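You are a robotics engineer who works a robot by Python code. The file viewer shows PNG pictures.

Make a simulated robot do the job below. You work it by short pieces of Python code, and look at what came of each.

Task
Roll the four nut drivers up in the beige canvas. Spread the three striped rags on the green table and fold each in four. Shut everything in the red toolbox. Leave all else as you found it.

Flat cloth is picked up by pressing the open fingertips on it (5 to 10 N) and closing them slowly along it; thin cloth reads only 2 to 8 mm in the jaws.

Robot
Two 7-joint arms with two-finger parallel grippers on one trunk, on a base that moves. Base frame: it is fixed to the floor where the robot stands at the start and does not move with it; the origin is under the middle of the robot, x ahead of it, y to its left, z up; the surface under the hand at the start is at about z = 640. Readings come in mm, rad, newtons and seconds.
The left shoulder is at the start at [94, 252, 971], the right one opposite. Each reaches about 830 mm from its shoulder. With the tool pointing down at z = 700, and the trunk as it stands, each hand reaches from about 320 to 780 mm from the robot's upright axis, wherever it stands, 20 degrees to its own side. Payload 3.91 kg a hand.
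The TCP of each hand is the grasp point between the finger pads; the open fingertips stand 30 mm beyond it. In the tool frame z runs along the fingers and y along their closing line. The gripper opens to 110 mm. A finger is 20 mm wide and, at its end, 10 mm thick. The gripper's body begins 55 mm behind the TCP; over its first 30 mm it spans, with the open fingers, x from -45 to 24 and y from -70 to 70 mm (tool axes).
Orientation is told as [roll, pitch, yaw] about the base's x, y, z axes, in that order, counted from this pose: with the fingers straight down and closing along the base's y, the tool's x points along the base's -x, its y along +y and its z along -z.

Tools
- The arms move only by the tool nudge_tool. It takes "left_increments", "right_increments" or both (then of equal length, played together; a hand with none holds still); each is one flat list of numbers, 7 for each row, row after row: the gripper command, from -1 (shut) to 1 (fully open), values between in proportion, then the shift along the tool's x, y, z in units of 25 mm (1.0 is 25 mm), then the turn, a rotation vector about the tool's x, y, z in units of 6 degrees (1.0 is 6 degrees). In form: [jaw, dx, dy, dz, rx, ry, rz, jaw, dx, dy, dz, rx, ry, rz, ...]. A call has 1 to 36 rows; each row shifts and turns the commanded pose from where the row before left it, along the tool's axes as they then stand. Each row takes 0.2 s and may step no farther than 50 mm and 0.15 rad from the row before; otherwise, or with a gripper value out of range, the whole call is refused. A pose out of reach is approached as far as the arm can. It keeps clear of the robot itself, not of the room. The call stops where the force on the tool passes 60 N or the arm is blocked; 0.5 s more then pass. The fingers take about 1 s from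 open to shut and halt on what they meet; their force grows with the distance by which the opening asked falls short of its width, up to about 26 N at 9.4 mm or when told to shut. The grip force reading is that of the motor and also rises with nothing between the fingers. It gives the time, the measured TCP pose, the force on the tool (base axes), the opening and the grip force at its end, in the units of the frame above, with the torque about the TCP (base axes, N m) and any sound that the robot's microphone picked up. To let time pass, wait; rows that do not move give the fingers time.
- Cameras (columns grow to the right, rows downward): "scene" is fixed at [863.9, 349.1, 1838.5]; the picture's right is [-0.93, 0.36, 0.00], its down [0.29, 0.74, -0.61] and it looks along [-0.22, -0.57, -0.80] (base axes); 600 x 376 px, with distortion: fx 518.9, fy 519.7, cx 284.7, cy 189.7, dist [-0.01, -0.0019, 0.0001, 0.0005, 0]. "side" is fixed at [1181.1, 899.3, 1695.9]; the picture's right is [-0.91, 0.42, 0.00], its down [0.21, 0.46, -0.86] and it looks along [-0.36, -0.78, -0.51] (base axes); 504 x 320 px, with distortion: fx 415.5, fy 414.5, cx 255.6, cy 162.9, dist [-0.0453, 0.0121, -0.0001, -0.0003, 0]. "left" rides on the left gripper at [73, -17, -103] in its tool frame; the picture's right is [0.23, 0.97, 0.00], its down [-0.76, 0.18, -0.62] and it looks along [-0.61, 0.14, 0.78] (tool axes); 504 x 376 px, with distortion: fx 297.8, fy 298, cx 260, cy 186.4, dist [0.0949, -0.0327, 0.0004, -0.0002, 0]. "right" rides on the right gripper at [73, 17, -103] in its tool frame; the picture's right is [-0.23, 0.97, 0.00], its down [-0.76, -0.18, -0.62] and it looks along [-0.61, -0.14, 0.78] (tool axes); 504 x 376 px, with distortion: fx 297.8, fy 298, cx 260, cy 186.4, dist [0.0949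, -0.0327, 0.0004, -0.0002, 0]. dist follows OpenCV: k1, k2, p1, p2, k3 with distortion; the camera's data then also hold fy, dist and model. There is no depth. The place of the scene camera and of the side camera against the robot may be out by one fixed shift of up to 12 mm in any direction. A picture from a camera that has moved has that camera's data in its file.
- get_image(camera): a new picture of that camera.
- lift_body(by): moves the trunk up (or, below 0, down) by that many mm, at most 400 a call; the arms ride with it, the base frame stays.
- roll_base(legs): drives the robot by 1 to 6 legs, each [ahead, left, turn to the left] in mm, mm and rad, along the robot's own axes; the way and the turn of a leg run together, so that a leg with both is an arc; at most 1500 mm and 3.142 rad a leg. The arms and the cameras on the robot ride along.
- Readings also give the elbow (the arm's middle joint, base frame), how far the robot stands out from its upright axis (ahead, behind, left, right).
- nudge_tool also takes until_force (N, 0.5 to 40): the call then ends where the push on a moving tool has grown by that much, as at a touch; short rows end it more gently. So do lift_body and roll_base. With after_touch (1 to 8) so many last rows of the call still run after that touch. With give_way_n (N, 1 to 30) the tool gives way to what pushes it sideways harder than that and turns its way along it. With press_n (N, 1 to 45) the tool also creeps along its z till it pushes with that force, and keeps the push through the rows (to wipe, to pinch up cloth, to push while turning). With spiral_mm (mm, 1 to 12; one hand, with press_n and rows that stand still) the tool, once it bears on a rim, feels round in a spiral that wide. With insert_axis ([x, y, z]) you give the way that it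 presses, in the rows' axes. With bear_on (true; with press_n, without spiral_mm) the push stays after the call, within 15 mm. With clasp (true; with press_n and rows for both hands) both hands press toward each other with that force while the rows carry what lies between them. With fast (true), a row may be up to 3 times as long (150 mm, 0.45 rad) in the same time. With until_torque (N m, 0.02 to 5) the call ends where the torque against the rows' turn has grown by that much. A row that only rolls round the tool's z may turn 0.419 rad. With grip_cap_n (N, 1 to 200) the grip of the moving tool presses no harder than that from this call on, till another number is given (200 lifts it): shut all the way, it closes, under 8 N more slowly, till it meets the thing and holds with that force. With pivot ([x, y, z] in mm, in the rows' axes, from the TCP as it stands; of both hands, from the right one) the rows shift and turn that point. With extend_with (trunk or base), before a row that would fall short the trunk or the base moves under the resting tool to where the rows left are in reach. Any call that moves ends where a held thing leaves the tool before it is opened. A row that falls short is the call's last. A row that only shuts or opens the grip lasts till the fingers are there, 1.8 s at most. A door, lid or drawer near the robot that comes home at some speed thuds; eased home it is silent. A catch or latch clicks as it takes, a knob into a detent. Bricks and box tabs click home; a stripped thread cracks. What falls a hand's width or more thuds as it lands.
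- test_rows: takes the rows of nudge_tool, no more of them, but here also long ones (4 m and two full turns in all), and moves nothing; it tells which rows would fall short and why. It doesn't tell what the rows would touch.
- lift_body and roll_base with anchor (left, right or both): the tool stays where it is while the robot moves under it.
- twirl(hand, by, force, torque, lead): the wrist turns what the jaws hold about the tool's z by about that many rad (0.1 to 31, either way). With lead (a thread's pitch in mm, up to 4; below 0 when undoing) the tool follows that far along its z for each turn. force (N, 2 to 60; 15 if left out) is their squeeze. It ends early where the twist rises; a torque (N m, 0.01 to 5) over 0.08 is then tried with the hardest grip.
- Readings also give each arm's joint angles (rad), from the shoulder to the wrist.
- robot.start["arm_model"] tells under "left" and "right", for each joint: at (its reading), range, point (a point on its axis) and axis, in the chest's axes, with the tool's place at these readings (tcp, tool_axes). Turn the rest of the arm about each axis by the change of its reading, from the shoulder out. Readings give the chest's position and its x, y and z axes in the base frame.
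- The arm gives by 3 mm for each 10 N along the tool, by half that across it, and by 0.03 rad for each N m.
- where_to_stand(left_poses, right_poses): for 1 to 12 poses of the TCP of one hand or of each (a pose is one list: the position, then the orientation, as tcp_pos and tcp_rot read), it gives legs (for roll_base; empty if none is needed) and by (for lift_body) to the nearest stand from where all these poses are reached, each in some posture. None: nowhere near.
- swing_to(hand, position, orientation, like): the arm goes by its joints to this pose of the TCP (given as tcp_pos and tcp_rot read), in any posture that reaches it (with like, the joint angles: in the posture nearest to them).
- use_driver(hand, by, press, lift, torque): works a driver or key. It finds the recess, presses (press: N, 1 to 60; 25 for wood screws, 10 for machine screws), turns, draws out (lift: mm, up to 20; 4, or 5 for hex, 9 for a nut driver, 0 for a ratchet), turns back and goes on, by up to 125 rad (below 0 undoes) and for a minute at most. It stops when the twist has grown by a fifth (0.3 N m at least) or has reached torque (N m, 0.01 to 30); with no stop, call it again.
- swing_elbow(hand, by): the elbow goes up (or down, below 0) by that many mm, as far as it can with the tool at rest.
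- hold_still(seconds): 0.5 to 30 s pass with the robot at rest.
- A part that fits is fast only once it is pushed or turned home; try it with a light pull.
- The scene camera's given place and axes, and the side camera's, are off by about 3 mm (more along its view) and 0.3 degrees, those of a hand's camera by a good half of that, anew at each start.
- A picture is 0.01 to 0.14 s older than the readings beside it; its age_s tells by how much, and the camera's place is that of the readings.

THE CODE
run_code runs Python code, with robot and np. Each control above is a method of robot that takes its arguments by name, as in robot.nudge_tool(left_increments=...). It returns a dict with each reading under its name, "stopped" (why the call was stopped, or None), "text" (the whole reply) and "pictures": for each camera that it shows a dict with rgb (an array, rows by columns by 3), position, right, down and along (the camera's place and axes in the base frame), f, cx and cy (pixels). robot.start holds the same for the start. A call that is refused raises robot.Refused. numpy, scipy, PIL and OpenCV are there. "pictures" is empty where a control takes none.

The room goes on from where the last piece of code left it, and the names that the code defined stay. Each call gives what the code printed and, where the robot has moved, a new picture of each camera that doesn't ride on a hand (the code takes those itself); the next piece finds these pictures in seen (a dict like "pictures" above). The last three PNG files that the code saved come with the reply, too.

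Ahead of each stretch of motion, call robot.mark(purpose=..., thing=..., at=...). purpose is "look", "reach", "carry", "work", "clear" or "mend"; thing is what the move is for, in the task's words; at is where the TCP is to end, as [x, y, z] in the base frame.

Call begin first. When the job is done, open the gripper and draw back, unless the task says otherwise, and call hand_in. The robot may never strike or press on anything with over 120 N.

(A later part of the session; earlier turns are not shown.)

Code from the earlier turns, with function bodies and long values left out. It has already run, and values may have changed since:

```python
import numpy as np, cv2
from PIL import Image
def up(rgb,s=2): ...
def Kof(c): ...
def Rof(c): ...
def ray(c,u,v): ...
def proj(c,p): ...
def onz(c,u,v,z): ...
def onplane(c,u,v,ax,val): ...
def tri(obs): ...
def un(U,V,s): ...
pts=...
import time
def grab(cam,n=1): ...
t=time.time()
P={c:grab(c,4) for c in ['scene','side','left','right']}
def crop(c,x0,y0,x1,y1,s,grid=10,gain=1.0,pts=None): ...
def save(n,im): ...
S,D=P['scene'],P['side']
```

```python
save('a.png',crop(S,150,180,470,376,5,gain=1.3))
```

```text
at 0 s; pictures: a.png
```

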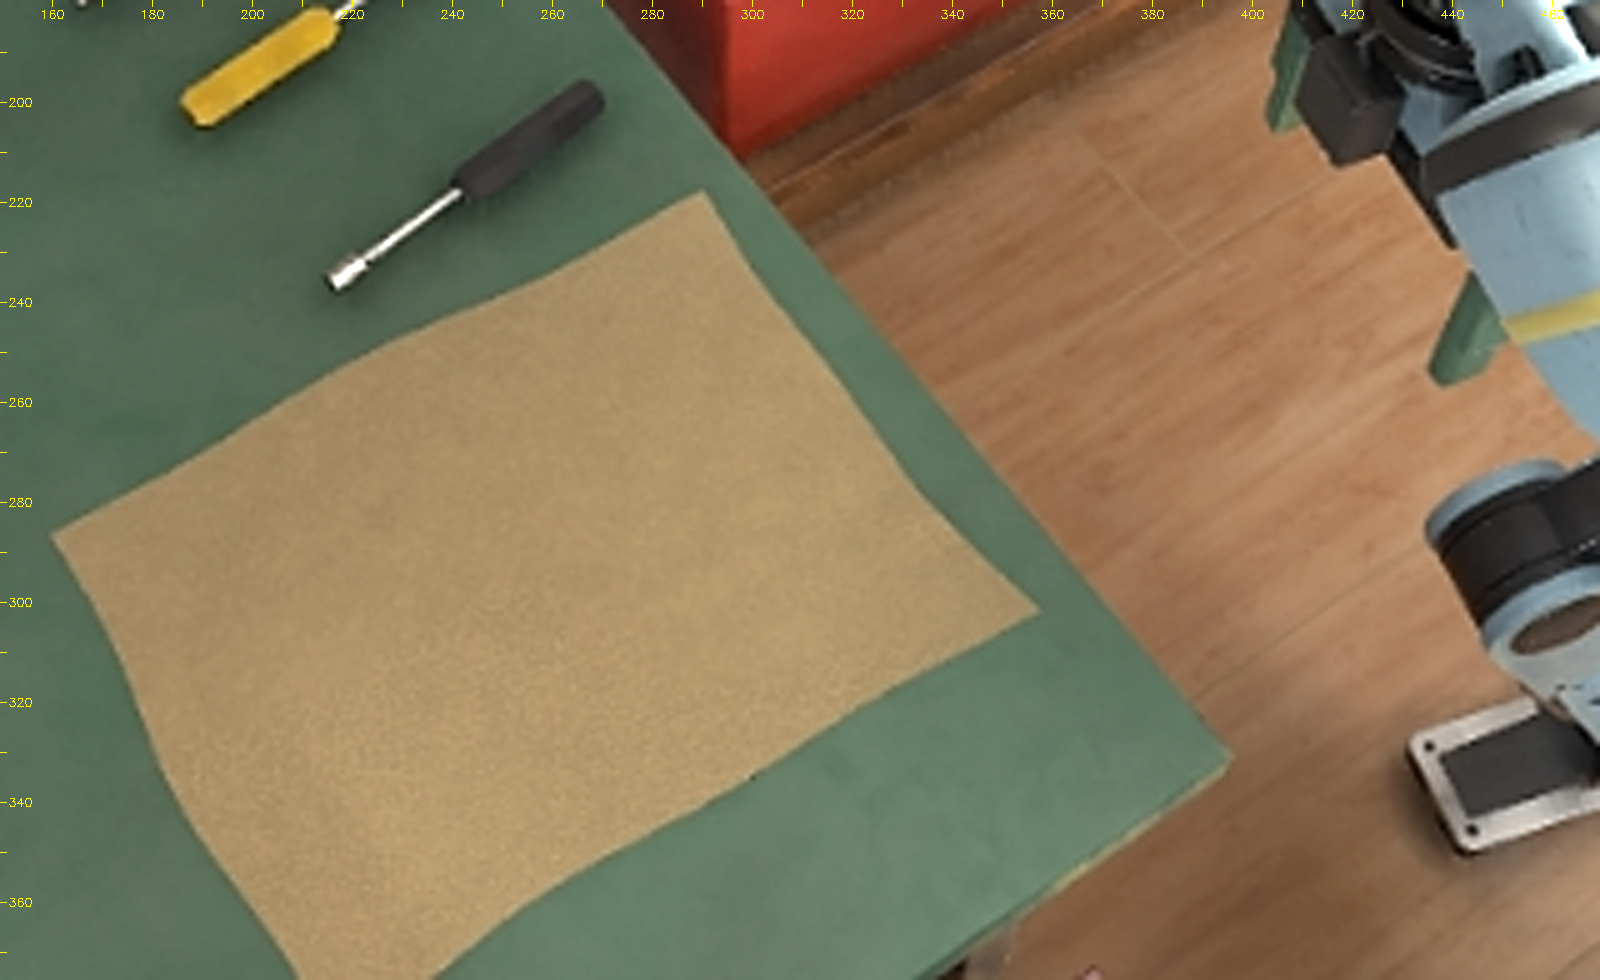

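```python
from scipy.optimize import least_squares
from scipy.spatial.transform import Rotation as Rot
R0=np.diag([-1.,1,-1])
def rpy2R(r): return Rot.from_euler('xyz',r).as_matrix()@R0
def R2rpy(R): return Rot.from_matrix(R@R0.T).as_euler('xyz')
def cp(x0,y0,s): return lambda U,V:(x0+(U+.5)/s-.5,y0+(V+.5)/s-.5)
sB=cp(130,60,5); sA=cp(150,180,5); dA=cp(220,90,9); dB=cp(150,135,8); lA=cp(0,60,3); rA=cp(0,10,3); sC=cp(0,0,5); dC=cp(100,0,7)
OB={'tnr':{'scene':sB(466,321),'side':dB(511,102)},
'tnl':{'scene':sA(1232,757),'side':dB(1463,772),'left':lA(959,155)},
'tfr':{'scene':un(24,558,2.5),'side':un(243,583,3)},
'cnr':{'scene':sA(704,190),'side':dB(882,403),'left':lA(97,196)},
'cnl':{'scene':sA(1040,610),'side':dB(1259,676),'left':lA(731,213)},
'cfr':{'scene':sA(51,537),'side':dB(251,660)},
'bfw':{'scene':sB(606,346),'side':dA(103,541)},
'bff':{'scene':sB(828,597),'side':dA(375,724)},
'bnf':{'scene':sB(1481,254),'side':dA(1055,441)},
'bnfb':{'scene':sB(1425,437),'side':dA(1026,690)},
'lfw':{'scene':sB(885,298),'side':dA(412,494)},
'lff':{'scene':sB(925,345),'side':dA(460,525),'right':rA(562,540)},
'lnw':{'scene':sB(1109,192),'side':dA(648,405),'right':rA(98,186)},
'lnf':{'scene':sB(1149,231),'side':dA(696,438),'right':rA(208,120)},
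'ha':{'scene':sB(1029,405),'side':dA(581,565),'right':rA(698,430)},
'hb':{'scene':sB(1202,318),'side':dA(760,495),'right':rA(470,72)},
'gbl':{'scene':sC(370,470),'side':dC(279,682)},
'gbs1':{'scene':sC(399,461),'side':dC(302,679)},
'gbs2':{'scene':sC(531,402),'side':dC(401,651)},
'gbs3':{'scene':sC(675,362),'side':dC(509,633)},
'gbs4':{'scene':sC(812,309),'side':dC(610,607)},
'gbs5':{'scene':sC(917,247),'side':dC(689,575)},
'grl':{'scene':sC(342,436),'side':dC(259,659)},
'obl':{'scene':sC(1043,210),'side':dC(782,562)},
'obs1':{'scene':sC(1069,205),'side':dC(803,558)},
'obs2':{'scene':sC(1171,153),'side':dC(880,538)},
'obs3':{'scene':sC(1291,119),'side':dC(968,522)},
'obs4':{'scene':sC(1394,68),'side':dC(1045,493)},
'obs5':{'scene':sC(1505,26),'side':dC(1122,474)},
'orl':{'scene':sC(1011,167),'side':dC(757,532)},
'rail0':{'scene':sC(246,143),'side':dC(243,401)},
}
st=robot.start
def tip(h,sg): return np.array(st[h+'_tcp_pos'])+rpy2R(st[h+'_tcp_rot'])@np.array([0,sg*60,29])
KN=[(tip('right',1),'scene',sB(1289,334)),(tip('right',-1),'scene',sB(1179,175)),(tip('left',-1),'scene',sA(1285,124)),(tip('left',1),'scene',sA(1455,375)),
(tip('right',-1),'side',dA(722,288)),(tip('right',1),'side',dA(853,388)),(tip('left',-1),'side',dA(996,524)),(tip('left',1),'side',dA(1186,677))]
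def adj(c,x):
    c=dict(c); Rr=Rot.from_rotvec(x[3:6]).as_matrix()
    c['position']=np.array(c['position'])+x[:3]
    for k in('right','down','along'): c[k]=Rr@np.array(c[k])
    return c
cams=['scene','side','left','right']; names=list(OB)
p0=np.array([tri([(P[c],*uv) for c,uv in OB[n].items()])[0] for n in names])
def res(x):
    C={c:adj(P[c],x[6*i:6*i+6]) for i,c in enumerate(cams)}; zt,zb=x[24:26]; X=x[26:].reshape(-1,3); r=[]
    for n,p in zip(names,X):
        for c,uv in OB[n].items(): r+=list((proj(C[c],p)[0]-uv)/(.4 if c in cams[:2] else 1.))
        if n[0]=='t': r.append((p[2]-zt)/1.5)
        if n[0]=='c': r.append((p[2]-zt-2)/.7)
        if n in('bfw','bff','bnf') or n[0]=='l': r.append((p[2]-zb)/1)
    for p,c,uv in KN: r+=list((proj(C[c],p)[0]-uv)/1.3)
    for i,c in enumerate(cams):
        r+=list(x[6*i:6*i+3]/(7 if i<2 else 3))+list(x[6*i+3:6*i+6]/(.005 if i<2 else .006))
    return np.array(r)
sol=least_squares(res,np.r_[np.zeros(24),800,800,p0.ravel()],x_scale='jac')
x=sol.x; print(sol.cost,len(sol.fun)-len(x))
ADJ={c:x[6*i:6*i+6] for i,c in enumerate(cams)}
for c in cams: print(c,ADJ[c][:3],np.degrees(ADJ[c][3:]).round(2).tolist())
print(x[24:26]); PT=dict(zip(names,x[26:].reshape(-1,3)))
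for n in names: print(n,PT[n])
C={c:adj(P[c],ADJ[c]) for c in cams}
for p,c,uv in KN: print(c,proj(C[c],p)[0]-uv)
for a,b in[('tnr','tfr'),('tnr','tnl'),('bnf','bff'),('bfw','bff'),('hb','ha'),('cnr','cfr'),('cnr','cnl')]:
    d=PT[b]-PT[a]; print(a,b,np.linalg.norm(d).round(1),np.degrees(np.arctan2(d[1],d[0])).round(2))
```

```text
17.276293366138525 74
scene [-3.8 -0.   3.2] [0.01, -0.22, 0.28]
side [-6.7 -1.2  4.7] [0.25, -0.07, 0.07]
left [-0.2 -0.1 -1.1] [-0.04, 0.05, 0.14]
right [-3.1  1.6  0.5] [0.06, 0.21, -0.04]
[800.5 798.3]
tnr [ 661.  -669.5  800.8]
tnl [496.8  37.7 800.3]
tfr [1239.8 -537.   799.9]
cnr [ 599.8 -306.9  802.4]
cnl [543.4 -50.1 802.6]
cfr [ 935.2 -237.9  802.7]
bfw [ 593.8 -624.9  798.1]
bff [ 544.  -415.4  797.9]
bnf [ 104.  -514.4  798.3]
bnfb [ 111.1 -507.7  652.1]
lfw [ 434.7 -603.7  798.2]
lff [ 427.6 -563.   798.1]
lnw [ 280.8 -636.2  798.9]
lnf [ 272.5 -598.1  798.2]
ha [ 392.6 -500.2  798.9]
hb [ 275.9 -525.5  799.4]
gbl [ 975.7 -502.1 1157.8]
gbs1 [ 964.5 -504.  1157.1]
gbs2 [ 910.9 -519.1 1157.7]
gbs3 [ 852.9 -524.6 1156. ]
gbs4 [ 794.3 -536.4 1156.7]
gbs5 [ 745.1 -553.7 1161.4]
grl [ 982.  -514.8 1166.6]
obl [ 688.3 -565.  1156.6]
obs1 [ 677.4 -561.8 1158.4]
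obs2 [ 624.9 -584.3 1155.5]
obs3 [ 568.3 -589.6 1154.9]
obs4 [ 516.4 -598.6 1162.3]
obs5 [ 458.5 -612.  1161.6]
orl [ 696.4 -580.2 1170.1]
rail0 [ 972.  -515.1 1296.7]
scene [-1.3  0.6]
scene [-0.9  0.9]
scene [ 2.5 -1. ]
scene [ 1.1 -1. ]
side [-0.5  0.8]
side [-0.6  1. ]
side [ 0.4 -0. ]
side [ 0.4 -0.5]
tnr tfr 593.8 12.89
tnr tnl 726.0 103.07
bnf bff 451.0 12.68
bfw bff 215.4 103.37
hb ha 119.5 12.24
cnr cfr 342.4 11.63
cnr cnl 262.9 102.39
at 0 s; pictures: none, as the robot has not moved
```

```python
TH=np.radians(12.9); O=np.array([661.,-669.5,0]); RW=Rot.from_euler('z',TH).as_matrix()
def W(u,v=None,z=None):
    p=np.array(u,float) if v is None else np.array([u,v,z],float)
    return O+p@RW.T
def Q(p): return (np.array(p,float)-O)@RW
for n in names: print(n,Q(PT[n]))
S,D=C['scene'],C['side']
DR={'blue':((sB(92,530),dB(152,247)),(sB(246,460),dB(305,191)),(sB(374,400),dB(430,148))),
'red':((sB(436,434),dB(494,172)),(sB(302,523),dB(364,233)),(sB(177,601),dB(246,290))),
'yellow':((sB(289,712),dB(366,358)),(sB(435,618),dB(509,289)),(sB(554,538),dB(618,234))),
'black':((sB(697,692),dB(773,332)),(sB(560,792),dB(646,403)),(sB(431,884),dB(520,469)))}
for k,v in DR.items():
    for a,b in v:
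        p,e=tri([(S,*a),(D,*b)]); print(k,Q(p),e,Q(onz(S,*a,812)))
print('robot',Q([0,0,0]))
for n,a,b in [('knee R',un(1130,725,2.5),un(1105,752,3)),('knee L',un(1235,895,2.5),un(1222,865,3))]:
    p,e=tri([(S,*a),(D,*b)]); print(n,p,e)
print('canvas fl',Q(onz(D,*dB(588,1011),802.5)))
print('shelf corner',Q(onz(D,*dA(1108,700),650)), 'purple', [Q(onplane({**D,'position':Q(D['position']),'right':D['right']@RW,'down':D['down']@RW,'along':D['along']@RW},*dC(*uv),1,93)@RW.T+O) for uv in [(1198,468),(1490,385),(1510,150),(1200,198)]])
print('cabinet corner', [Q(onz(D,*dB(1348,893),z)) for z in (650,700,750)], [Q(onz(C['left'],*un(506,272,1.5),z)) for z in (650,700,750)])
AM=st['arm_model']
def fk_chest(h,q):
    m=AM[h]; Rr=np.eye(3); t=np.zeros(3); pts=[];axs=[]
    for i in range(7):
        a=np.array(m['axis'][i]); a=a/np.linalg.norm(a); p=np.array(m['point'][i])
        pts.append(Rr@p+t); axs.append(Rr@a)
        Ri=Rot.from_rotvec(a*(q[i]-m['at'][i])).as_matrix()
        t=t+Rr@(p-Ri@p); Rr=Rr@Ri
    return Rr@np.array(m['tcp'])+t, Rr@np.array(m['tool_axes']).T, np.array(pts), np.array(axs)
for h in('left','right'):
    p,Rr,pts,axs=fk_chest(h,st[h+'_joint angles']); Rc=np.array(st['chest axes']).T
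    print(Rc@p+st['chest position'],(Rc@Rr).round(2).tolist())
    p,Rr,pts,axs=fk_chest(h,np.zeros(7)); print(p,Rr.round(2).tolist()); print(np.hstack([pts,axs]))
```

```text
tnr [  0.    0.  800.8]
tnl [ -2.2 726.  800.3]
tfr [593.8  -0.  799.9]
cnr [ 21.3 367.1 802.4]
cnl [ 23.7 630.  802.6]
cfr [363.7 359.5 802.7]
bfw [-55.6  58.5 798.1]
bff [-57.3 273.8 797.9]
bnf [-508.3  275.6  798.3]
bnfb [-499.9  280.5  652.1]
lfw [-205.9  114.7  798.2]
lff [-203.8  155.9  798.1]
lnw [-363.2  117.3  798.9]
lnf [-362.7  156.4  798.2]
ha [-223.8  225.   798.9]
hb [-343.3  226.3  799.4]
gbl [ 344.1   92.9 1157.8]
gbs1 [ 332.8   93.6 1157.1]
gbs2 [ 277.1   90.8 1157.7]
gbs3 [ 219.4   98.4 1156. ]
gbs4 [ 159.7  100.  1156.7]
gbs5 [ 107.8   94.1 1161.4]
grl [ 347.4   79.1 1166.6]
obl [  49.9   95.8 1156.6]
obs1 [  40.   101.3 1158.4]
obs2 [ -16.2   91.1 1155.5]
obs3 [ -72.6   98.6 1154.9]
obs4 [-125.1  101.4 1162.3]
obs5 [-184.5  101.3 1161.6]
orl [  54.5   79.2 1170.1]
rail0 [ 337.6   81.1 1296.7]
blue [239.6  31.1 809.7] [0.2, 0.2] [239.9  33.3 812. ]
blue [152.7  37.9 815.7] [0.0, 0.0] [151.8  34.7 812. ]
blue [ 76.   37.9 815.4] [0.3, 0.3] [ 75.   34.6 812. ]
red [ 58.7  74.3 811. ] [0.4, 0.4] [ 59.3  74.8 812. ]
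red [147.7  90.5 812.8] [0.2, 0.2] [147.3  90.  812. ]
red [223.5 101.2 812.3] [0.5, 0.5] [223.8 100.5 812. ]
yellow [209.  196.3 814.6] [0.1, 0.1] [208.6 194.2 812. ]
yellow [121.4 187.3 816.7] [0.7, 0.7] [120.5 183.2 812. ]
yellow [ 44.8 173.2 814. ] [0.1, 0.1] [ 44.  171.7 812. ]
black [ 36.4 296.4 813.2] [0.0, 0.0] [ 35.9 295.7 812. ]
black [122.7 310.5 813.8] [0.5, 0.5] [122.5 309.  812. ]
black [199.7 320.7 813.8] [0.3, 0.3] [199.1 319.8 812. ]
robot [-494.9  800.2    0. ]
knee R [ 162.5 -122.1  448.6] [2.0, 2.0]
knee L [137.2  91.2 411.9] [7.6, 7.6]
canvas fl [365.  623.1 802.5]
shelf corner [-530.9  313.1  650. ] purple [array([-247.7,   93. , 1151. ]), array([-492.6,   93. , 1159.1]), array([-496. ,   93. , 1307.6]), array([-245.3,   93. , 1312.1])]
cabinet corner [array([-38.1, 639.3, 650. ]), array([  4.2, 676.2, 700. ]), array([ 46.5, 713. , 750. ])] [array([225.4, 817.5, 650. ]), array([186.6, 800.9, 700. ]), array([147.7, 784.3, 750. ])]
[ 427.4  -55.7 1052.4] [[-1.0, 0.0, 0.01], [0.0, 1.0, 0.0], [-0.01, 0.0, -1.0]]
[  20.  252. -830.] [[-1.0, 0.0, 0.0], [0.0, 1.0, 0.0], [-0.0, 0.0, -1.0]]
[[  20.   182.     0.     0.    -1.     0. ]
 [  20.   252.     0.     1.     0.    -0. ]
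 [  20.   252.   -99.9   -0.    -0.     1. ]
 [  50.1  252.  -332.8   -0.    -1.    -0. ]
 [  20.1  252.  -431.1    0.    -0.     1. ]
 [  20.   252.  -639.9   -0.    -1.    -0. ]
 [  20.   252.  -695.    -0.    -0.     1. ]]
[ 315.  -454.   954.1] [[-1.0, 0.0, 0.01], [0.0, 1.0, 0.0], [-0.01, 0.0, -1.0]]
[  19.8 -252.  -830.1] [[-1.0, -0.0, -0.0], [-0.0, 1.0, -0.0], [0.0, -0.0, -1.0]]
[[  20.  -182.     0.     0.    -1.     0. ]
 [  20.  -252.     0.    -1.     0.     0. ]
 [  20.  -252.   -99.9   -0.     0.    -1. ]
 [  49.9 -252.  -332.8    0.    -1.    -0. ]
 [  19.9 -252.  -431.2   -0.     0.    -1. ]
 [  19.9 -252.  -640.1    0.    -1.    -0. ]
 [  19.8 -252.  -695.1   -0.    -0.    -1. ]]
at 0 s; pictures: none, as the robot has not moved
```

```python
def roomcam(c):
    c=dict(c); c['position']=Q(c['position'])
    for k in('right','down','along'): c[k]=np.array(c[k])@RW
    return c
Sr,Dr=roomcam(S),roomcam(D)
print('plate',tri([(Sr,*sC(40,135)),(Dr,*dC(72,425))]),tri([(Sr,*sC(103,113)),(Dr,*dC(110,418))]),'bracket tip',tri([(Sr,*sC(135,232)),(Dr,*dC(160,435))]))
print('foot',onz(S,*sA(1408,742),15),onz(S,*sA(1462,853),15))
print('skirting',onz(Dr,*un(1000,650,3),0),onz(Dr,*un(1500,380,3),0))
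L=roomcam(C['left']);Rr_=roomcam(C['right'])
print('legs',onz(L,*un(412,62,1.5),0),onz(L,*un(118,58,1.5),0),onz(Rr_,*un(1405-756,65,1.5),0), tri([(L,*un(412,62,1.5)),(Rr_,*un(1405-756,65,1.5))]))
print('cab foot',onz(L,*un(443,70,1.5),0))
save('a.png',crop(D,330,60,504,320,5,gain=1.2,grid=10))
save('b.png',crop(P['right'],150,0,504,260,4,gain=1.6,grid=20))
```

```text
plate (array([ 395.2,    2.4, 1276.8]), [0.4, 0.4]) (array([ 372.6,   -4.8, 1273.6]), [0.7, 0.7]) bracket tip (array([ 385.4,  100.3, 1292.6]), [1.2, 1.2])
foot [  96.1 -161.2   15. ] [102.7 -74.7  15. ]
skirting [-870.    15.4    0. ] [-3144.9    40.1     0. ]
legs [108.5 703.8   0. ] [115.1  27.5   0. ] [120.4 703.7   0. ] (array([108.9, 700.4,  15.8]), [4.8, 4.8])
cab foot [125.4 778.    0. ]
at 0 s; pictures: a.png, b.png
```

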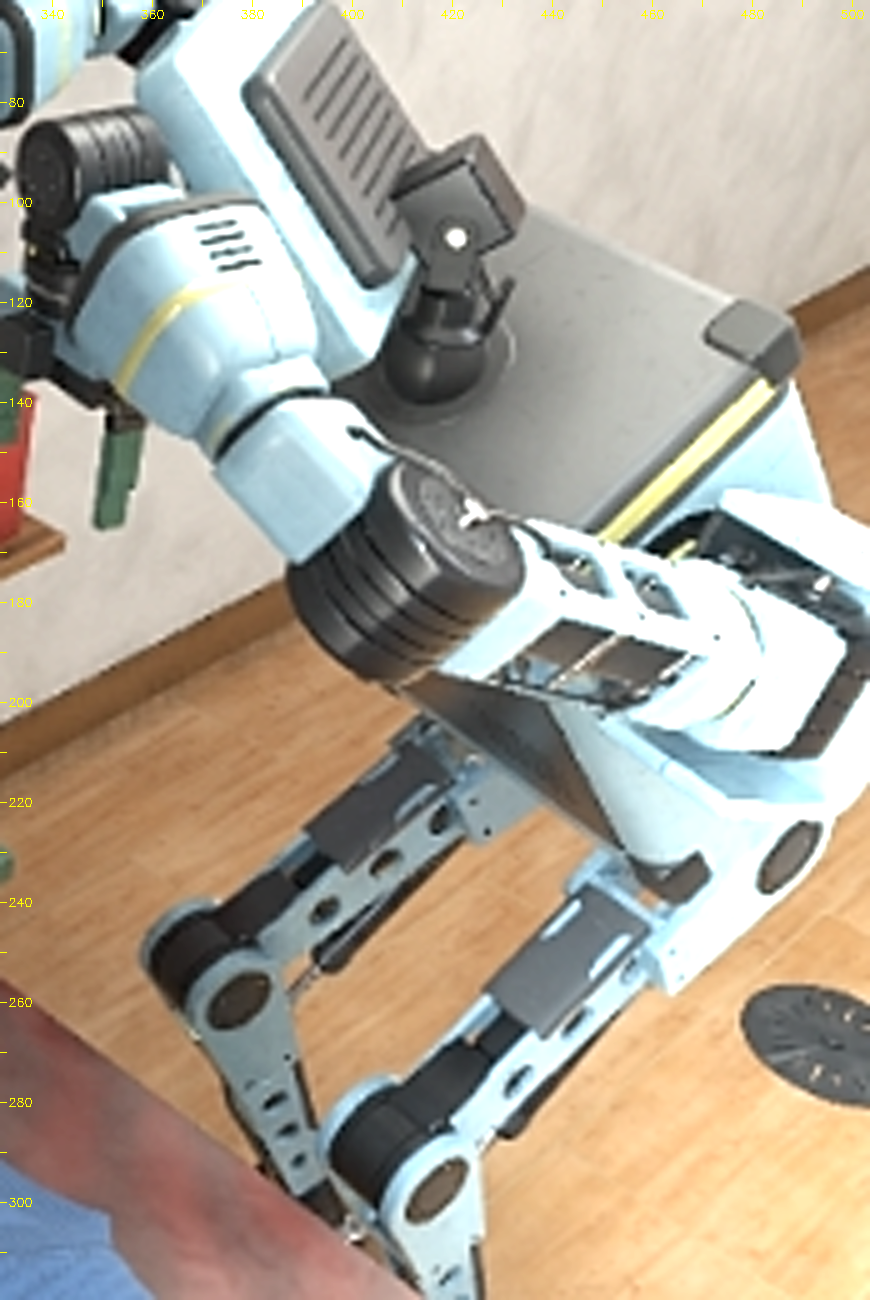

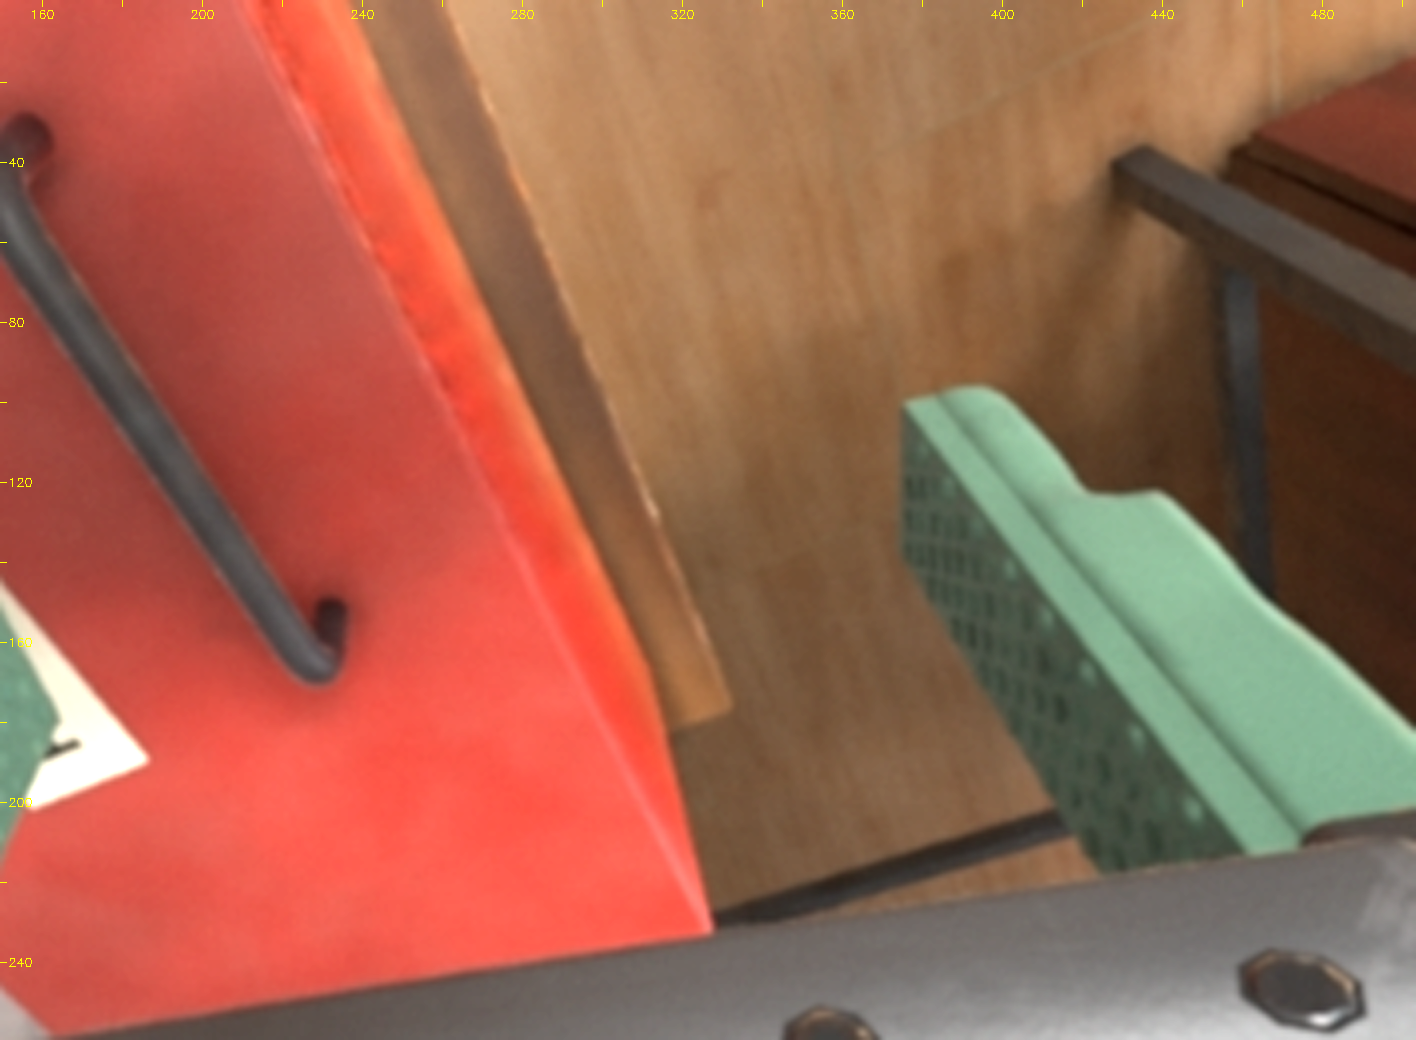

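```python
from scipy.spatial.transform import Slerp
from scipy.interpolate import PchipInterpolator, CubicSpline
ST=dict(robot.start); LOG=[]
JAW={'left':110.,'right':110.}
def upd(r,quiet=False):
    global ST
    ST={**ST,**r}; LOG.append({k:v for k,v in r.items() if k!='pictures'})
    if not quiet: show()
    return r
def pose(h): return Q(ST[h+'_tcp_pos']), RW.T@rpy2R(ST[h+'_tcp_rot'])
def base():
    x,y,a=ST['robot x, y, heading']; return Q([x,y,0])[:2],a-TH
def show():
    print('t',ST['time_s'],'stopped:',ST['stopped'],'| base',base()[0],round(np.degrees(base()[1]),1),'chest',Q(ST['chest position']))
    for h in('left','right'):
        p,R_=pose(h)
        print(' ',h,p,'z',R_[:,2].round(2).tolist(),'x',R_[:,0].round(2).tolist(),'F',np.array(ST[h+'_wrist_force'])@RW,'w',ST[h+'_grip_width'],'g',ST[h+'_grip_force'],'elb',Q(ST[h+'_elbow']),'q',np.round(ST[h+'_joint angles'],2).tolist())
    std=('time_s','left_','right_','trunk','robot x','stands','chest')
    ex=[l for l in ST['text'].split('\n') if not l.startswith(std)]
    if ex: print('  >>',' | '.join(ex))
def mark(purpose,thing,at): robot.mark(purpose=purpose,thing=thing,at=[float(round(a,1)) for a in W(at)])
mark('reach','nut drivers',pose('right')[0]+[0,0,190])
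r=upd(robot.lift_body(by=190)); print(r['text'])
```

```text
t 2.9 stopped: None | base [-496.2  802.7] -13.1 chest [-455.5  791.1 1166. ]
  left [ -89.6  650.7 1241.5] z [0.01, 0.0, -1.0] x [-0.97, 0.23, -0.0] F [0.3 0.2 0.3] w 110.1 g 0.0 elb [ -95.4  926.2 1293.1] q [2.39, -0.04, -1.2, 1.26, -1.28, 2.01, -1.71]
  right [-288.5  286.9 1143.4] z [0.0, 0.0, -1.0] x [-0.97, 0.23, -0.0] F [0.1 0.1 0. ] w 110.1 g 0.0 elb [-594.9  255.8 1298. ] q [0.88, 2.02, -0.15, 2.1, 2.09, -1.63, 0.42]
time_s: 2.9
left_tcp_pos: [428.4, -55.2, 1241.5]
left_tcp_rot: [0.003, -0.005, -0.002]
left_wrist_force: [0.2, 0.3, 0.3]
left_torque: [-0.05, 0.02, -0.02]
left_grip_width: 110.1
left_grip_force: 0.0
left_joint angles: [2.391, -0.035, -1.199, 1.26, -1.285, 2.011, -1.71]
left_elbow: [361.2, 212.0, 1293.1]
right_tcp_pos: [315.7, -454.3, 1143.4]
right_tcp_rot: [0.003, -0.004, -0.005]
right_wrist_force: [0.1, 0.1, 0.0]
right_torque: [-0.02, 0.01, 0.0]
right_grip_width: 110.1
right_grip_force: 0.0
right_joint angles: [0.878, 2.025, -0.148, 2.101, 2.093, -1.63, 0.417]
right_elbow: [24.0, -553.0, 1298.0]
trunk travel left (down, up): [-420.0, 94.0]
robot x, y, heading: [-1.9, 2.2, -0.004]
stands out: [480.0, 280.0, 310.0, 630.0]
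chest position: [40.4, -0.1, 1166.0]
chest axes: [[0.9082, 0.0001, -0.4186], [0.0, 1.0, 0.0001], [0.4186, 0.0, 0.9082]]
at 3 s; pictures: scene, side
```

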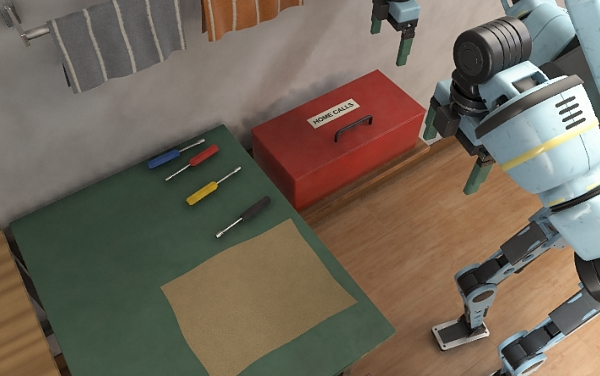

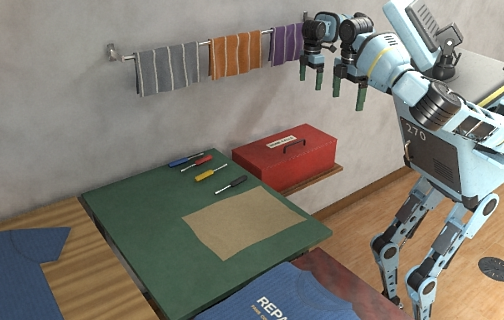

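```python
def rot(ax,deg):
    a=np.array(ax,float); return Rot.from_rotvec(a/np.linalg.norm(a)*np.radians(deg)).as_matrix()
U_,V_,Z_=np.eye(3)
def _rod(a,t):
    K=np.array([[0,-a[2],a[1]],[a[2],0,-a[0]],[-a[1],a[0],0]]); return np.eye(3)+np.sin(t)*K+(1-np.cos(t))*K@K
ZM={}
for h in AM:
    p,Rr,pts,axs=fk_chest(h,np.zeros(7)); ZM[h]=(p,Rr,pts,axs)
LIM=np.array(AM['left']['range'])
def fk(h,q):
    p0,R0_,P0,A0=ZM[h]; Rr=np.eye(3); t=np.zeros(3); pts=np.zeros((7,3));axs=np.zeros((7,3))
    for i in range(7):
        pts[i]=Rr@P0[i]+t; axs[i]=Rr@A0[i]; Ri=_rod(A0[i],q[i]); t=t+Rr@(P0[i]-Ri@P0[i]); Rr=Rr@Ri
    return Rr@p0+t,Rr@R0_,pts,axs
def chest_now(): return Q(ST['chest position']), RW.T@np.array(ST['chest axes']).T
def chest_at(u,v,hd,z=1166):
    f=(z-983.3)/(1166-983.3); x=79.8+f*(42.3-79.8); pit=37.3+f*(24.75-37.3)
    Rz=rot(Z_,hd); return np.array([u,v,z])+Rz@np.array([x,0,0]), Rz@rot(V_,pit)
def ik(h,p,R_,ch,q0,elb=None,it=60,wl=1.):
    pc=ch[1].T@(p-ch[0]); Rc=ch[1].T@R_; q=np.array(q0,float)
    for k in range(it):
        t,Rr,pts,axs=fk(h,q); e=np.r_[pc-t,200*Rot.from_matrix(Rc@Rr.T).as_rotvec()]
        J=np.vstack([np.cross(axs,t-pts).T,200*axs.T])
        if np.linalg.norm(e)<.3: break
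        n=np.linalg.norm(e); e=e*min(1,80/n); fr=np.ones(7,bool)
        for _ in range(3):
            Jf=J*fr; dq=Jf.T@np.linalg.solve(Jf@Jf.T+100*np.eye(6),e)
            bad=((q+dq<LIM[:,0])|(q+dq>LIM[:,1]))&fr
            if not bad.any(): break
            fr&=~bad
        q=np.clip(q+dq,LIM[:,0],LIM[:,1])
    t,Rr,pts,axs=fk(h,q); err=np.linalg.norm(np.r_[pc-t,200*Rot.from_matrix(Rc@Rr.T).as_rotvec()])
    return q,err,pts@ch[1].T+ch[0]
def ik_all(h,p,R_,ch,n=72):
    # analytic family over the swivel angle
    pc=ch[1].T@(p-ch[0]); Rc=ch[1].T@R_; sg=1 if h=='left' else -1
    sh=np.array([20,252.*sg,0]); w=pc-190*Rc[:,2]-sh; d=np.linalg.norm(w)
    l1=np.hypot(332.8,30); l2=np.hypot(307.2,30); out=[]
    if d>l1+l2-1: return out
    q4=np.pi-np.arccos((l1*l1+l2*l2-d*d)/(2*l1*l2))+np.arctan(30/332.8)+np.arctan(30/307.2)
    def wr(q4): return np.array([30,0,-332.8])+_rod(np.array([0,-1.,0]),q4)@np.array([-30,0,-307.2])
    cands=[a for a in (q4,q4-2*(np.arctan(30/332.8)+np.arctan(30/307.2))) if abs(np.linalg.norm(wr(a))-d)<2]
    q4=cands[0]
    if not LIM[3,0]<q4<LIM[3,1]: return out
    w0=wr(q4); Ra=Rot.align_vectors([w/d],[w0/np.linalg.norm(w0)])[0].as_matrix()
    for a in np.arange(n)*2*np.pi/n:
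        Rs=_rod(w/d,a)@Ra; e=Rot.from_matrix(Rs).as_euler('YXZ')
        for e1 in (e,np.array([e[0]+np.pi,np.pi-e[1],e[2]+np.pi])):
            q=np.array([-e1[0],sg*e1[1],sg*e1[2],q4,0,0,0])
            Rw=(Rs@_rod(np.array([0,-1.,0]),q4)).T@Rc@R0.T; f=Rot.from_matrix(Rw).as_euler('ZYZ')
            for f1 in (f,np.array([f[0]+np.pi,-f[1],f[2]+np.pi])):
                qq=q.copy(); qq[4:]=[sg*f1[0],-f1[1],sg*f1[2]]; qq=(qq+np.pi)%(2*np.pi)-np.pi
                m=np.minimum(qq-LIM[:,0],LIM[:,1]-qq).min()
                if m>0: out.append((qq,m,ch[1]@(sh+Rs@np.array([30,0,-332.8]))+ch[0]))
    return out
import warnings; warnings.filterwarnings('ignore')
ch=chest_now(); s=ik_all('right',*pose('right'),ch); b=min(s,key=lambda a:np.abs(a[0]-ST['right_joint angles']).sum()); print(b[0].round(2).tolist(),b[2]); print(ch[1]@fk('right',b[0])[0]+ch[0])
s=ik_all('left',*pose('left'),ch); b=min(s,key=lambda a:np.abs(a[0]-ST['left_joint angles']).sum()); print(b[0].round(2).tolist(),b[2])
def ori(yaw=0,lean=0,splay=0):
    # yaw about vertical, then top of hand leans to +v by splay, then to +u by lean
    return rot(V_,lean)@rot(U_,-splay)@rot(Z_,yaw)@R0
def tcp_from_tip(tip,R_,d=30): return np.array(tip,float)-d*R_[:,2]
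def best(h,tipp,R_,ch,name='',pr=True,vmin=170,zmin=900,flip=None):
    s=[a for a in ik_all(h,tcp_from_tip(tipp,R_),R_,ch) if a[2][1]>vmin and a[2][2]>zmin]
    o=[]
    for fl in (1,-1):
        t=[a for a in s if a[0][5]*fl>0]
        if t:
            b=max(t,key=lambda a:a[1]); o.append('m%.2f q%s e%s'%(b[1],b[0].round(1).tolist(),b[2].round(0)))
        else: o.append('none')
    print(name,h,' || '.join(o))
for stand in [(-270,590,0,1166),(-240,590,0,1240)]:
    ch=chest_at(*stand); print(stand)
    best('right',(80,303,803),ori(9,0,0),ch,'black')
    best('right',(175,35,803),ori(0,0,28),ch,'blue')
    best('right',(130,520,803),ori(90,0,0),ch,'place')
    for u,l in[(45,0),(45,-30),(235,0),(235,40),(140,-20),(320,0),(410,-10)]:
        best('right',(u,385,802),ori(90,l,-10),ch,f'{u},{l}'); best('left',(u,605,802),ori(-90,l,10),ch,f'{u},{l}')
```

```text
[0.88, 2.0, -0.14, 2.1, 2.08, -1.65, 0.43] [-593.3  251.9 1291.8]
[-288.6  286.9 1143.3]
[2.42, -0.02, -1.25, 1.26, -1.24, 1.98, -1.72] [ -97.8  930.3 1301.5]
(-270, 590, 0, 1166)
black right none || none
blue right m0.23 q[2.2, -0.1, 2.3, 1.7, 1.3, 0.3, 1.8] e[ 121.  362. 1203.] || m0.23 q[2.2, -0.1, 2.3, 1.7, -1.8, -0.3, -1.3] e[ 121.  362. 1203.]
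place right m0.11 q[1.3, 0.4, -1.2, 2.0, -2.2, 1.9, 2.9] e[ 32. 237. 950.] || m0.56 q[2.0, 0.4, -2.0, 2.0, 1.4, -1.2, 0.0] e[ 109.  237. 1145.]
45,0 right none || none
45,0 left m0.34 q[2.2, 0.2, -2.2, 2.2, -1.9, 0.8, -2.7] e[ 120.  882. 1199.] || m0.34 q[1.4, 0.4, -1.4, 2.2, 1.0, -1.6, 0.1] e[ 47. 948. 971.]
45,-30 right none || none
45,-30 left m0.15 q[1.6, 0.3, -2.0, 2.4, -2.7, 1.7, -2.6] e[  89.  909. 1024.] || m0.15 q[1.1, 0.4, -1.6, 2.4, 0.2, -1.8, 0.1] e[ -3. 936. 913.]
235,0 right m0.24 q[1.1, 0.6, -0.7, 1.7, -2.1, 1.8, 2.3] e[-10. 175. 945.] || m0.24 q[1.1, 0.6, -0.7, 1.7, 1.0, -1.8, -0.8] e[-10. 175. 945.]
235,0 left m0.36 q[1.4, 0.2, -1.1, 1.5, -2.1, 1.6, 2.6] e[ 66. 898. 976.] || m0.72 q[1.7, 0.3, -1.6, 1.5, 1.4, -1.3, -0.4] e[ 104.  918. 1069.]
235,40 right m0.36 q[1.9, 0.3, -2.2, 0.8, -0.7, 1.6, 1.9] e[ 113.  264. 1109.] || m0.36 q[1.9, 0.3, -2.2, 0.8, 2.4, -1.6, -1.2] e[ 113.  264. 1109.]
235,40 left none || none
140,-20 right none || none
140,-20 left m0.38 q[2.1, 0.2, -2.2, 2.1, -2.3, 1.0, -2.6] e[ 120.  897. 1173.] || m0.42 q[1.4, 0.4, -1.4, 2.1, 0.6, -1.6, -0.0] e[ 46. 949. 972.]
320,0 right m0.76 q[1.9, 0.6, -1.8, 1.3, -1.5, 1.2, 2.2] e[  79.  177. 1110.] || m0.80 q[1.9, 0.6, -1.8, 1.3, 1.7, -1.2, -0.9] e[  79.  177. 1110.]
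320,0 left m0.55 q[1.7, 0.2, -1.4, 1.1, -1.8, 1.4, 2.4] e[ 107.  864. 1052.] || m0.56 q[1.8, 0.2, -1.6, 1.1, 1.5, -1.3, -0.7] e[ 113.  865. 1075.]
410,-10 right m0.83 q[1.8, 0.4, -1.6, 0.9, -1.6, 1.1, 2.0] e[  96.  226. 1082.] || m0.83 q[1.8, 0.4, -1.6, 0.9, 1.5, -1.1, -1.1] e[  96.  226. 1082.]
410,-10 left m0.35 q[1.8, -0.0, -1.5, 0.6, -1.7, 1.1, 2.2] e[ 111.  796. 1077.] || m0.35 q[1.8, -0.0, -1.5, 0.6, 1.4, -1.1, -1.0] e[ 111.  796. 1077.]
(-240, 590, 0, 1240)
black right m0.07 q[0.3, 0.5, -0.2, 2.2, -2.6, 1.9, -2.8] e[-191.  181.  938.] || m0.07 q[0.3, 0.5, -0.2, 2.2, 0.5, -1.9, 0.3] e[-191.  181.  938.]
blue right m0.35 q[0.7, -0.1, 0.7, 1.6, 2.5, 1.5, 2.3] e[-53. 336. 931.] || m0.40 q[0.7, -0.0, 0.6, 1.6, -0.6, -1.6, -0.7] e[-63. 321. 926.]
place right m0.22 q[1.0, 0.4, -1.1, 1.9, -2.4, 1.8, 2.8] e[  3. 242. 981.] || m0.64 q[1.6, 0.4, -1.9, 1.9, 1.2, -1.2, 0.0] e[ 106.  232. 1132.]
45,0 right m0.18 q[0.2, 0.5, -0.3, 2.3, -2.5, 1.8, 2.2] e[-204.  184.  937.] || m0.18 q[0.2, 0.5, -0.3, 2.3, 0.6, -1.8, -0.9] e[-204.  184.  937.]
45,0 left m0.33 q[1.8, 0.2, -2.2, 2.1, -2.1, 0.9, -2.7] e[ 130.  896. 1174.] || m0.44 q[1.1, 0.4, -1.4, 2.1, 0.8, -1.5, -0.0] e[ 15. 949. 995.]
45,-30 right none || m0.07 q[-0.3, -0.0, -0.0, 2.4, 0.1, -1.3, -1.6] e[-369.  342.  949.]
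45,-30 left m0.19 q[-0.2, -0.2, -0.6, 2.2, 2.7, 1.3, 1.9] e[-345.  762.  946.] || m0.30 q[-0.1, -0.1, -0.7, 2.2, -0.4, -1.3, -1.1] e[-322.  800.  928.]
235,0 right m0.39 q[0.9, 0.6, -0.7, 1.6, -2.2, 1.6, 2.2] e[-23. 180. 993.] || m0.39 q[0.9, 0.6, -0.7, 1.6, 0.9, -1.6, -0.9] e[-23. 180. 993.]
235,0 left m0.44 q[1.1, 0.2, -1.0, 1.4, -2.3, 1.6, 2.5] e[ 40. 881. 998.] || m0.70 q[1.5, 0.3, -1.6, 1.4, 1.2, -1.2, -0.4] e[ 100.  911. 1090.]
235,40 right m0.40 q[1.6, 0.2, -2.1, 0.6, -0.8, 1.6, 1.9] e[ 117.  281. 1126.] || m0.40 q[1.6, 0.2, -2.1, 0.6, 2.3, -1.6, -1.3] e[ 117.  281. 1126.]
235,40 left none || none
140,-20 right m0.13 q[0.3, 0.5, -0.4, 2.2, -2.7, 1.5, 2.1] e[-189.  189.  934.] || m0.32 q[0.2, -0.0, -0.0, 2.2, 0.2, -1.7, -1.5] e[-224.  344.  901.]
140,-20 left m0.37 q[1.8, 0.2, -2.2, 2.0, -2.5, 1.0, -2.6] e[ 129.  897. 1170.] || m0.52 q[1.1, 0.4, -1.4, 2.0, 0.4, -1.5, -0.1] e[ 17. 948. 997.]
320,0 right m0.79 q[1.5, 0.6, -1.5, 1.2, -1.7, 1.2, 2.2] e[  73.  183. 1105.] || m0.90 q[1.6, 0.6, -1.7, 1.2, 1.5, -1.1, -0.9] e[  84.  183. 1131.]
320,0 left m0.53 q[1.5, 0.1, -1.5, 1.0, -1.8, 1.2, 2.4] e[ 113.  856. 1102.] || m0.53 q[1.5, 0.1, -1.5, 1.0, 1.4, -1.2, -0.7] e[ 113.  856. 1102.]
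410,-10 right m0.80 q[1.5, 0.4, -1.6, 0.9, -1.7, 1.0, 2.0] e[ 103.  237. 1118.] || m0.80 q[1.5, 0.4, -1.6, 0.9, 1.5, -1.0, -1.1] e[ 103.  237. 1118.]
410,-10 left m0.28 q[1.5, -0.1, -1.6, 0.4, -1.7, 1.0, 2.1] e[ 111.  773. 1116.] || m0.28 q[1.5, -0.1, -1.6, 0.4, 1.5, -1.0, -1.1] e[ 111.  773. 1116.]
at 3 s; pictures: none, as the robot has not moved
```

```python
def okelb(h,e,ch,q=None):
    ec=ch[1].T@(e-ch[0])
    if abs(ec[1])<250 and ec[0]<200: return False
    if e[2]<900: return False
    if e[1]<(190 if e[2]>1060 else 130): return False
    return True
def margin(h,tipp,R_,ch,fl=-1,n=36):
    s=[a for a in ik_all(h,tcp_from_tip(tipp,R_),R_,ch,n) if okelb(h,a[2],ch) and a[0][5]*fl>0 and abs(a[0][2])<1.9]
    return max(s,key=lambda a:a[1]) if s else (None,-1,None)
SETA=[('right',(95,306,805),ori(9,0,0)),('right',(150,190,805),ori(6,0,0)),('right',(118,85,805),ori(10,0,10)),('right',(180,34,806),ori(0,0,26)),
('right',(120,525,806),ori(90,0,0)),('right',(200,465,806),ori(90,0,0)),
('right',(50,385,802),ori(90,0,-5)),('left',(50,605,802),ori(-90,0,5)),('right',(230,385,805),ori(90,10,-5)),('left',(230,605,805),ori(-90,10,5))]
res_=[]
t=time.time()
for z in(1166,1235):
  for u in(-360,-320,-280):
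    for v in(530,580,630):
      for hd in(-15,-5,5):
        ch=chest_at(u,v,hd,z); m=[margin(h,p,R_,ch,n=24)[1] for h,p,R_ in SETA]; res_.append((min(m),z,u,v,hd,np.round(m,2).tolist()))
for a in sorted(res_,reverse=True)[:10]: print(a)
print([a for a in sorted(res_,reverse=True) if a[1]==1166][:3],time.time()-t)
import shutil; print(shutil.which('gcc'),shutil.which('cc'))
```

```text
(np.float64(0.3397664133069962), 1235, -320, 630, -5, [0.38, 0.4, 0.34, 0.53, 0.67, 0.75, 0.54, 0.66, 0.72, 0.44])
(np.float64(0.2964347857919947), 1235, -360, 580, -5, [0.35, 0.38, 0.3, 0.5, 0.59, 0.56, 0.33, 0.72, 0.36, 0.44])
(np.float64(0.29208524429065896), 1235, -280, 630, -15, [0.31, 0.47, 0.29, 0.5, 0.58, 0.61, 0.46, 0.46, 0.59, 0.8])
(np.float64(0.22994040095464552), 1235, -280, 580, -15, [0.25, 0.27, 0.23, 0.39, 0.48, 0.49, 0.23, 0.35, 0.5, 0.76])
(np.float64(0.22947899617288275), 1235, -280, 630, 5, [0.29, 0.3, 0.31, 0.46, 0.58, 0.7, 0.27, 0.55, 0.38, 0.23])
(np.float64(0.22783541015227549), 1166, -360, 630, -5, [0.26, 0.28, 0.26, 0.46, 0.68, 0.65, 0.23, 0.67, 0.6, 0.43])
(np.float64(0.20797810876226652), 1235, -280, 630, -5, [0.21, 0.38, 0.31, 0.47, 0.65, 0.75, 0.35, 0.6, 0.74, 0.55])
(np.float64(0.1722311730801369), 1235, -320, 580, -5, [0.17, 0.21, 0.26, 0.43, 0.61, 0.66, 0.3, 0.6, 0.68, 0.6])
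(np.float64(0.1701261522137245), 1166, -320, 630, -15, [0.17, 0.2, 0.22, 0.45, 0.58, 0.57, 0.33, 0.39, 0.53, 0.7])
(np.float64(0.14935106003633902), 1235, -280, 580, -5, [0.15, 0.18, 0.23, 0.4, 0.65, 0.69, 0.29, 0.49, 0.73, 0.69])
[(np.float64(0.22783541015227549), 1166, -360, 630, -5, [0.26, 0.28, 0.26, 0.46, 0.68, 0.65, 0.23, 0.67, 0.6, 0.43]), (np.float64(0.1701261522137245), 1166, -320, 630, -15, [0.17, 0.2, 0.22, 0.45, 0.58, 0.57, 0.33, 0.39, 0.53, 0.7]), (np.float64(0.1355863050036834), 1166, -320, 630, 5, [0.14, 0.15, 0.29, 0.44, 0.55, 0.71, 0.14, 0.53, 0.45, 0.2])] 1.9688904285430908
None None
at 3 s; pictures: none, as the robot has not moved
```

```python
STAND=(-315,620,-5)
def rel_pose(p,R_,frm,to):
    # pose that, held at stand frm, comes to (p,R_) at stand to
    Rd=rot(Z_,frm[2]-to[2]); return np.array([frm[0],frm[1],0])+Rd@(np.array(p,float)-[to[0],to[1],0]),Rd@R_
def stand_now():
    b,a=base(); return (b[0],b[1],np.degrees(a))
def swing(h,p,R_,like=None):
    kw={} if like is None else {'like':[float(a) for a in like]}
    return upd(robot.swing_to(hand=h,position=W(p).tolist(),orientation=R2rpy(RW@R_).tolist(),**kw))
def drive(u,v,hd,**kw):
    b,a=base(); d=rot(Z_,-np.degrees(a))@np.array([u-b[0],v-b[1],0]); t=np.radians(hd)-a
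    # constant-twist leg that ends at the target
    if abs(t)>1e-4:
        Vm=np.array([[np.sin(t)/t,-(1-np.cos(t))/t],[(1-np.cos(t))/t,np.sin(t)/t]]); d=np.linalg.solve(Vm,d[:2])
    return upd(robot.roll_base(legs=[[float(d[0]),float(d[1]),float(t)]],**kw))
chS=chest_at(*STAND,1235)
pR,RR=np.array([92,306,940.]),ori(9,0,0); pL,RL=np.array([90,800,960.]),ori(-90,0,10)
for h,p,R_ in(('right',pR,RR),('left',pL,RL)):
    s=[a for a in ik_all(h,p,R_,chS) if a[0][5]<0 and abs(a[0][2])<1.9]
    for a in s: print(h,a[0].round(2).tolist(),round(a[1],2),a[2])
```

```text
right [-0.66, 2.51, 0.46, 1.99, 1.78, -0.74, 0.76] 0.06 [ -60.4  157.  1353.2]
right [-0.7, 2.44, 0.53, 1.99, 1.73, -0.81, 0.77] 0.12 [ -66.6  142.3 1338.1]
right [-0.75, 2.38, 0.62, 1.99, 1.67, -0.89, 0.79] 0.18 [ -72.8  129.  1321.8]
right [-0.81, 2.33, 0.71, 1.99, 1.63, -0.96, 0.8] 0.24 [ -79.1  117.3 1304.3]
right [-0.88, 2.28, 0.82, 1.99, 1.58, -1.04, 0.8] 0.27 [ -85.4  107.2 1285.9]
right [-0.97, 2.23, 0.94, 1.99, 1.54, -1.11, 0.8] 0.18 [ -91.6   98.9 1266.6]
right [-1.07, 2.19, 1.07, 1.99, 1.5, -1.19, 0.79] 0.08 [ -97.8   92.3 1246.6]
right [1.84, 1.0, -1.78, 1.99, 1.41, -1.34, 0.77] 0.52 [-109.6   84.7 1205.1]
right [1.71, 1.01, -1.62, 1.99, 1.37, -1.41, 0.76] 0.52 [-115.2   83.7 1183.9]
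right [1.58, 1.0, -1.45, 1.99, 1.33, -1.49, 0.74] 0.52 [-120.5   84.6 1162.6]
right [1.45, 0.99, -1.3, 1.99, 1.29, -1.56, 0.72] 0.45 [-125.6   87.3 1141.4]
right [1.33, 0.96, -1.15, 1.99, 1.25, -1.63, 0.7] 0.37 [-130.2   92.  1120.5]
right [1.22, 0.93, -1.01, 1.99, 1.2, -1.7, 0.68] 0.3 [-134.5   98.5 1100. ]
right [1.13, 0.89, -0.88, 1.99, 1.15, -1.77, 0.65] 0.23 [-138.3  106.7 1080. ]
right [1.05, 0.84, -0.77, 1.99, 1.1, -1.84, 0.61] 0.16 [-141.7  116.7 1060.8]
right [0.98, 0.79, -0.67, 1.99, 1.04, -1.91, 0.57] 0.1 [-144.7  128.3 1042.4]
right [0.93, 0.73, -0.58, 1.99, 0.99, -1.97, 0.53] 0.03 [-147.1  141.5 1025. ]
left [0.82, 0.64, -0.48, 2.19, 1.06, -2.0, -0.55] 0.01 [ -80.9 1040.4  995.3]
left [0.87, 0.7, -0.56, 2.19, 1.11, -1.93, -0.51] 0.08 [ -75.3 1056.  1012.1]
left [0.93, 0.77, -0.64, 2.19, 1.15, -1.85, -0.47] 0.15 [ -69.5 1069.9 1030.1]
left [1.0, 0.82, -0.74, 2.19, 1.19, -1.78, -0.44] 0.23 [ -63.7 1082.2 1049.3]
left [1.08, 0.88, -0.84, 2.19, 1.23, -1.71, -0.41] 0.3 [ -57.7 1092.7 1069.5]
left [1.17, 0.92, -0.96, 2.19, 1.27, -1.63, -0.38] 0.32 [ -51.8 1101.3 1090.6]
left [1.28, 0.96, -1.09, 2.19, 1.31, -1.55, -0.36] 0.32 [ -45.9 1108.  1112.4]
left [1.4, 0.99, -1.24, 2.19, 1.34, -1.47, -0.34] 0.32 [ -40.  1112.7 1134.7]
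left [1.54, 1.01, -1.4, 2.19, 1.37, -1.4, -0.33] 0.32 [ -34.3 1115.3 1157.3]
left [1.68, 1.02, -1.56, 2.19, 1.4, -1.32, -0.31] 0.32 [ -28.7 1116.  1180.2]
left [1.82, 1.01, -1.73, 2.19, 1.44, -1.24, -0.3] 0.32 [ -23.4 1114.6 1203. ]
left [1.95, 0.99, -1.89, 2.19, 1.47, -1.16, -0.29] 0.32 [ -18.2 1111.2 1225.7]
left [-1.06, 2.18, 1.11, 2.19, 1.5, -1.08, -0.28] 0.09 [ -13.4 1105.7 1248.1]
left [-0.95, 2.22, 0.97, 2.19, 1.53, -1.0, -0.28] 0.2 [  -8.9 1098.3 1270. ]
left [-0.86, 2.26, 0.85, 2.19, 1.56, -0.92, -0.27] 0.29 [  -4.7 1089.  1291.2]
left [-0.78, 2.31, 0.75, 2.19, 1.6, -0.84, -0.27] 0.25 [  -0.9 1077.9 1311.5]
left [-0.71, 2.37, 0.65, 2.19, 1.64, -0.76, -0.28] 0.2 [   2.5 1065.  1330.9]
left [-0.65, 2.43, 0.57, 2.19, 1.68, -0.68, -0.29] 0.13 [   5.4 1050.5 1349.2]
left [-0.6, 2.5, 0.49, 2.19, 1.73, -0.6, -0.31] 0.07 [   7.9 1034.4 1366.1]
left [-0.56, 2.56, 0.42, 2.19, 1.79, -0.52, -0.34] 0.0 [   9.8 1016.9 1381.7]
at 3 s; pictures: none, as the robot has not moved
```

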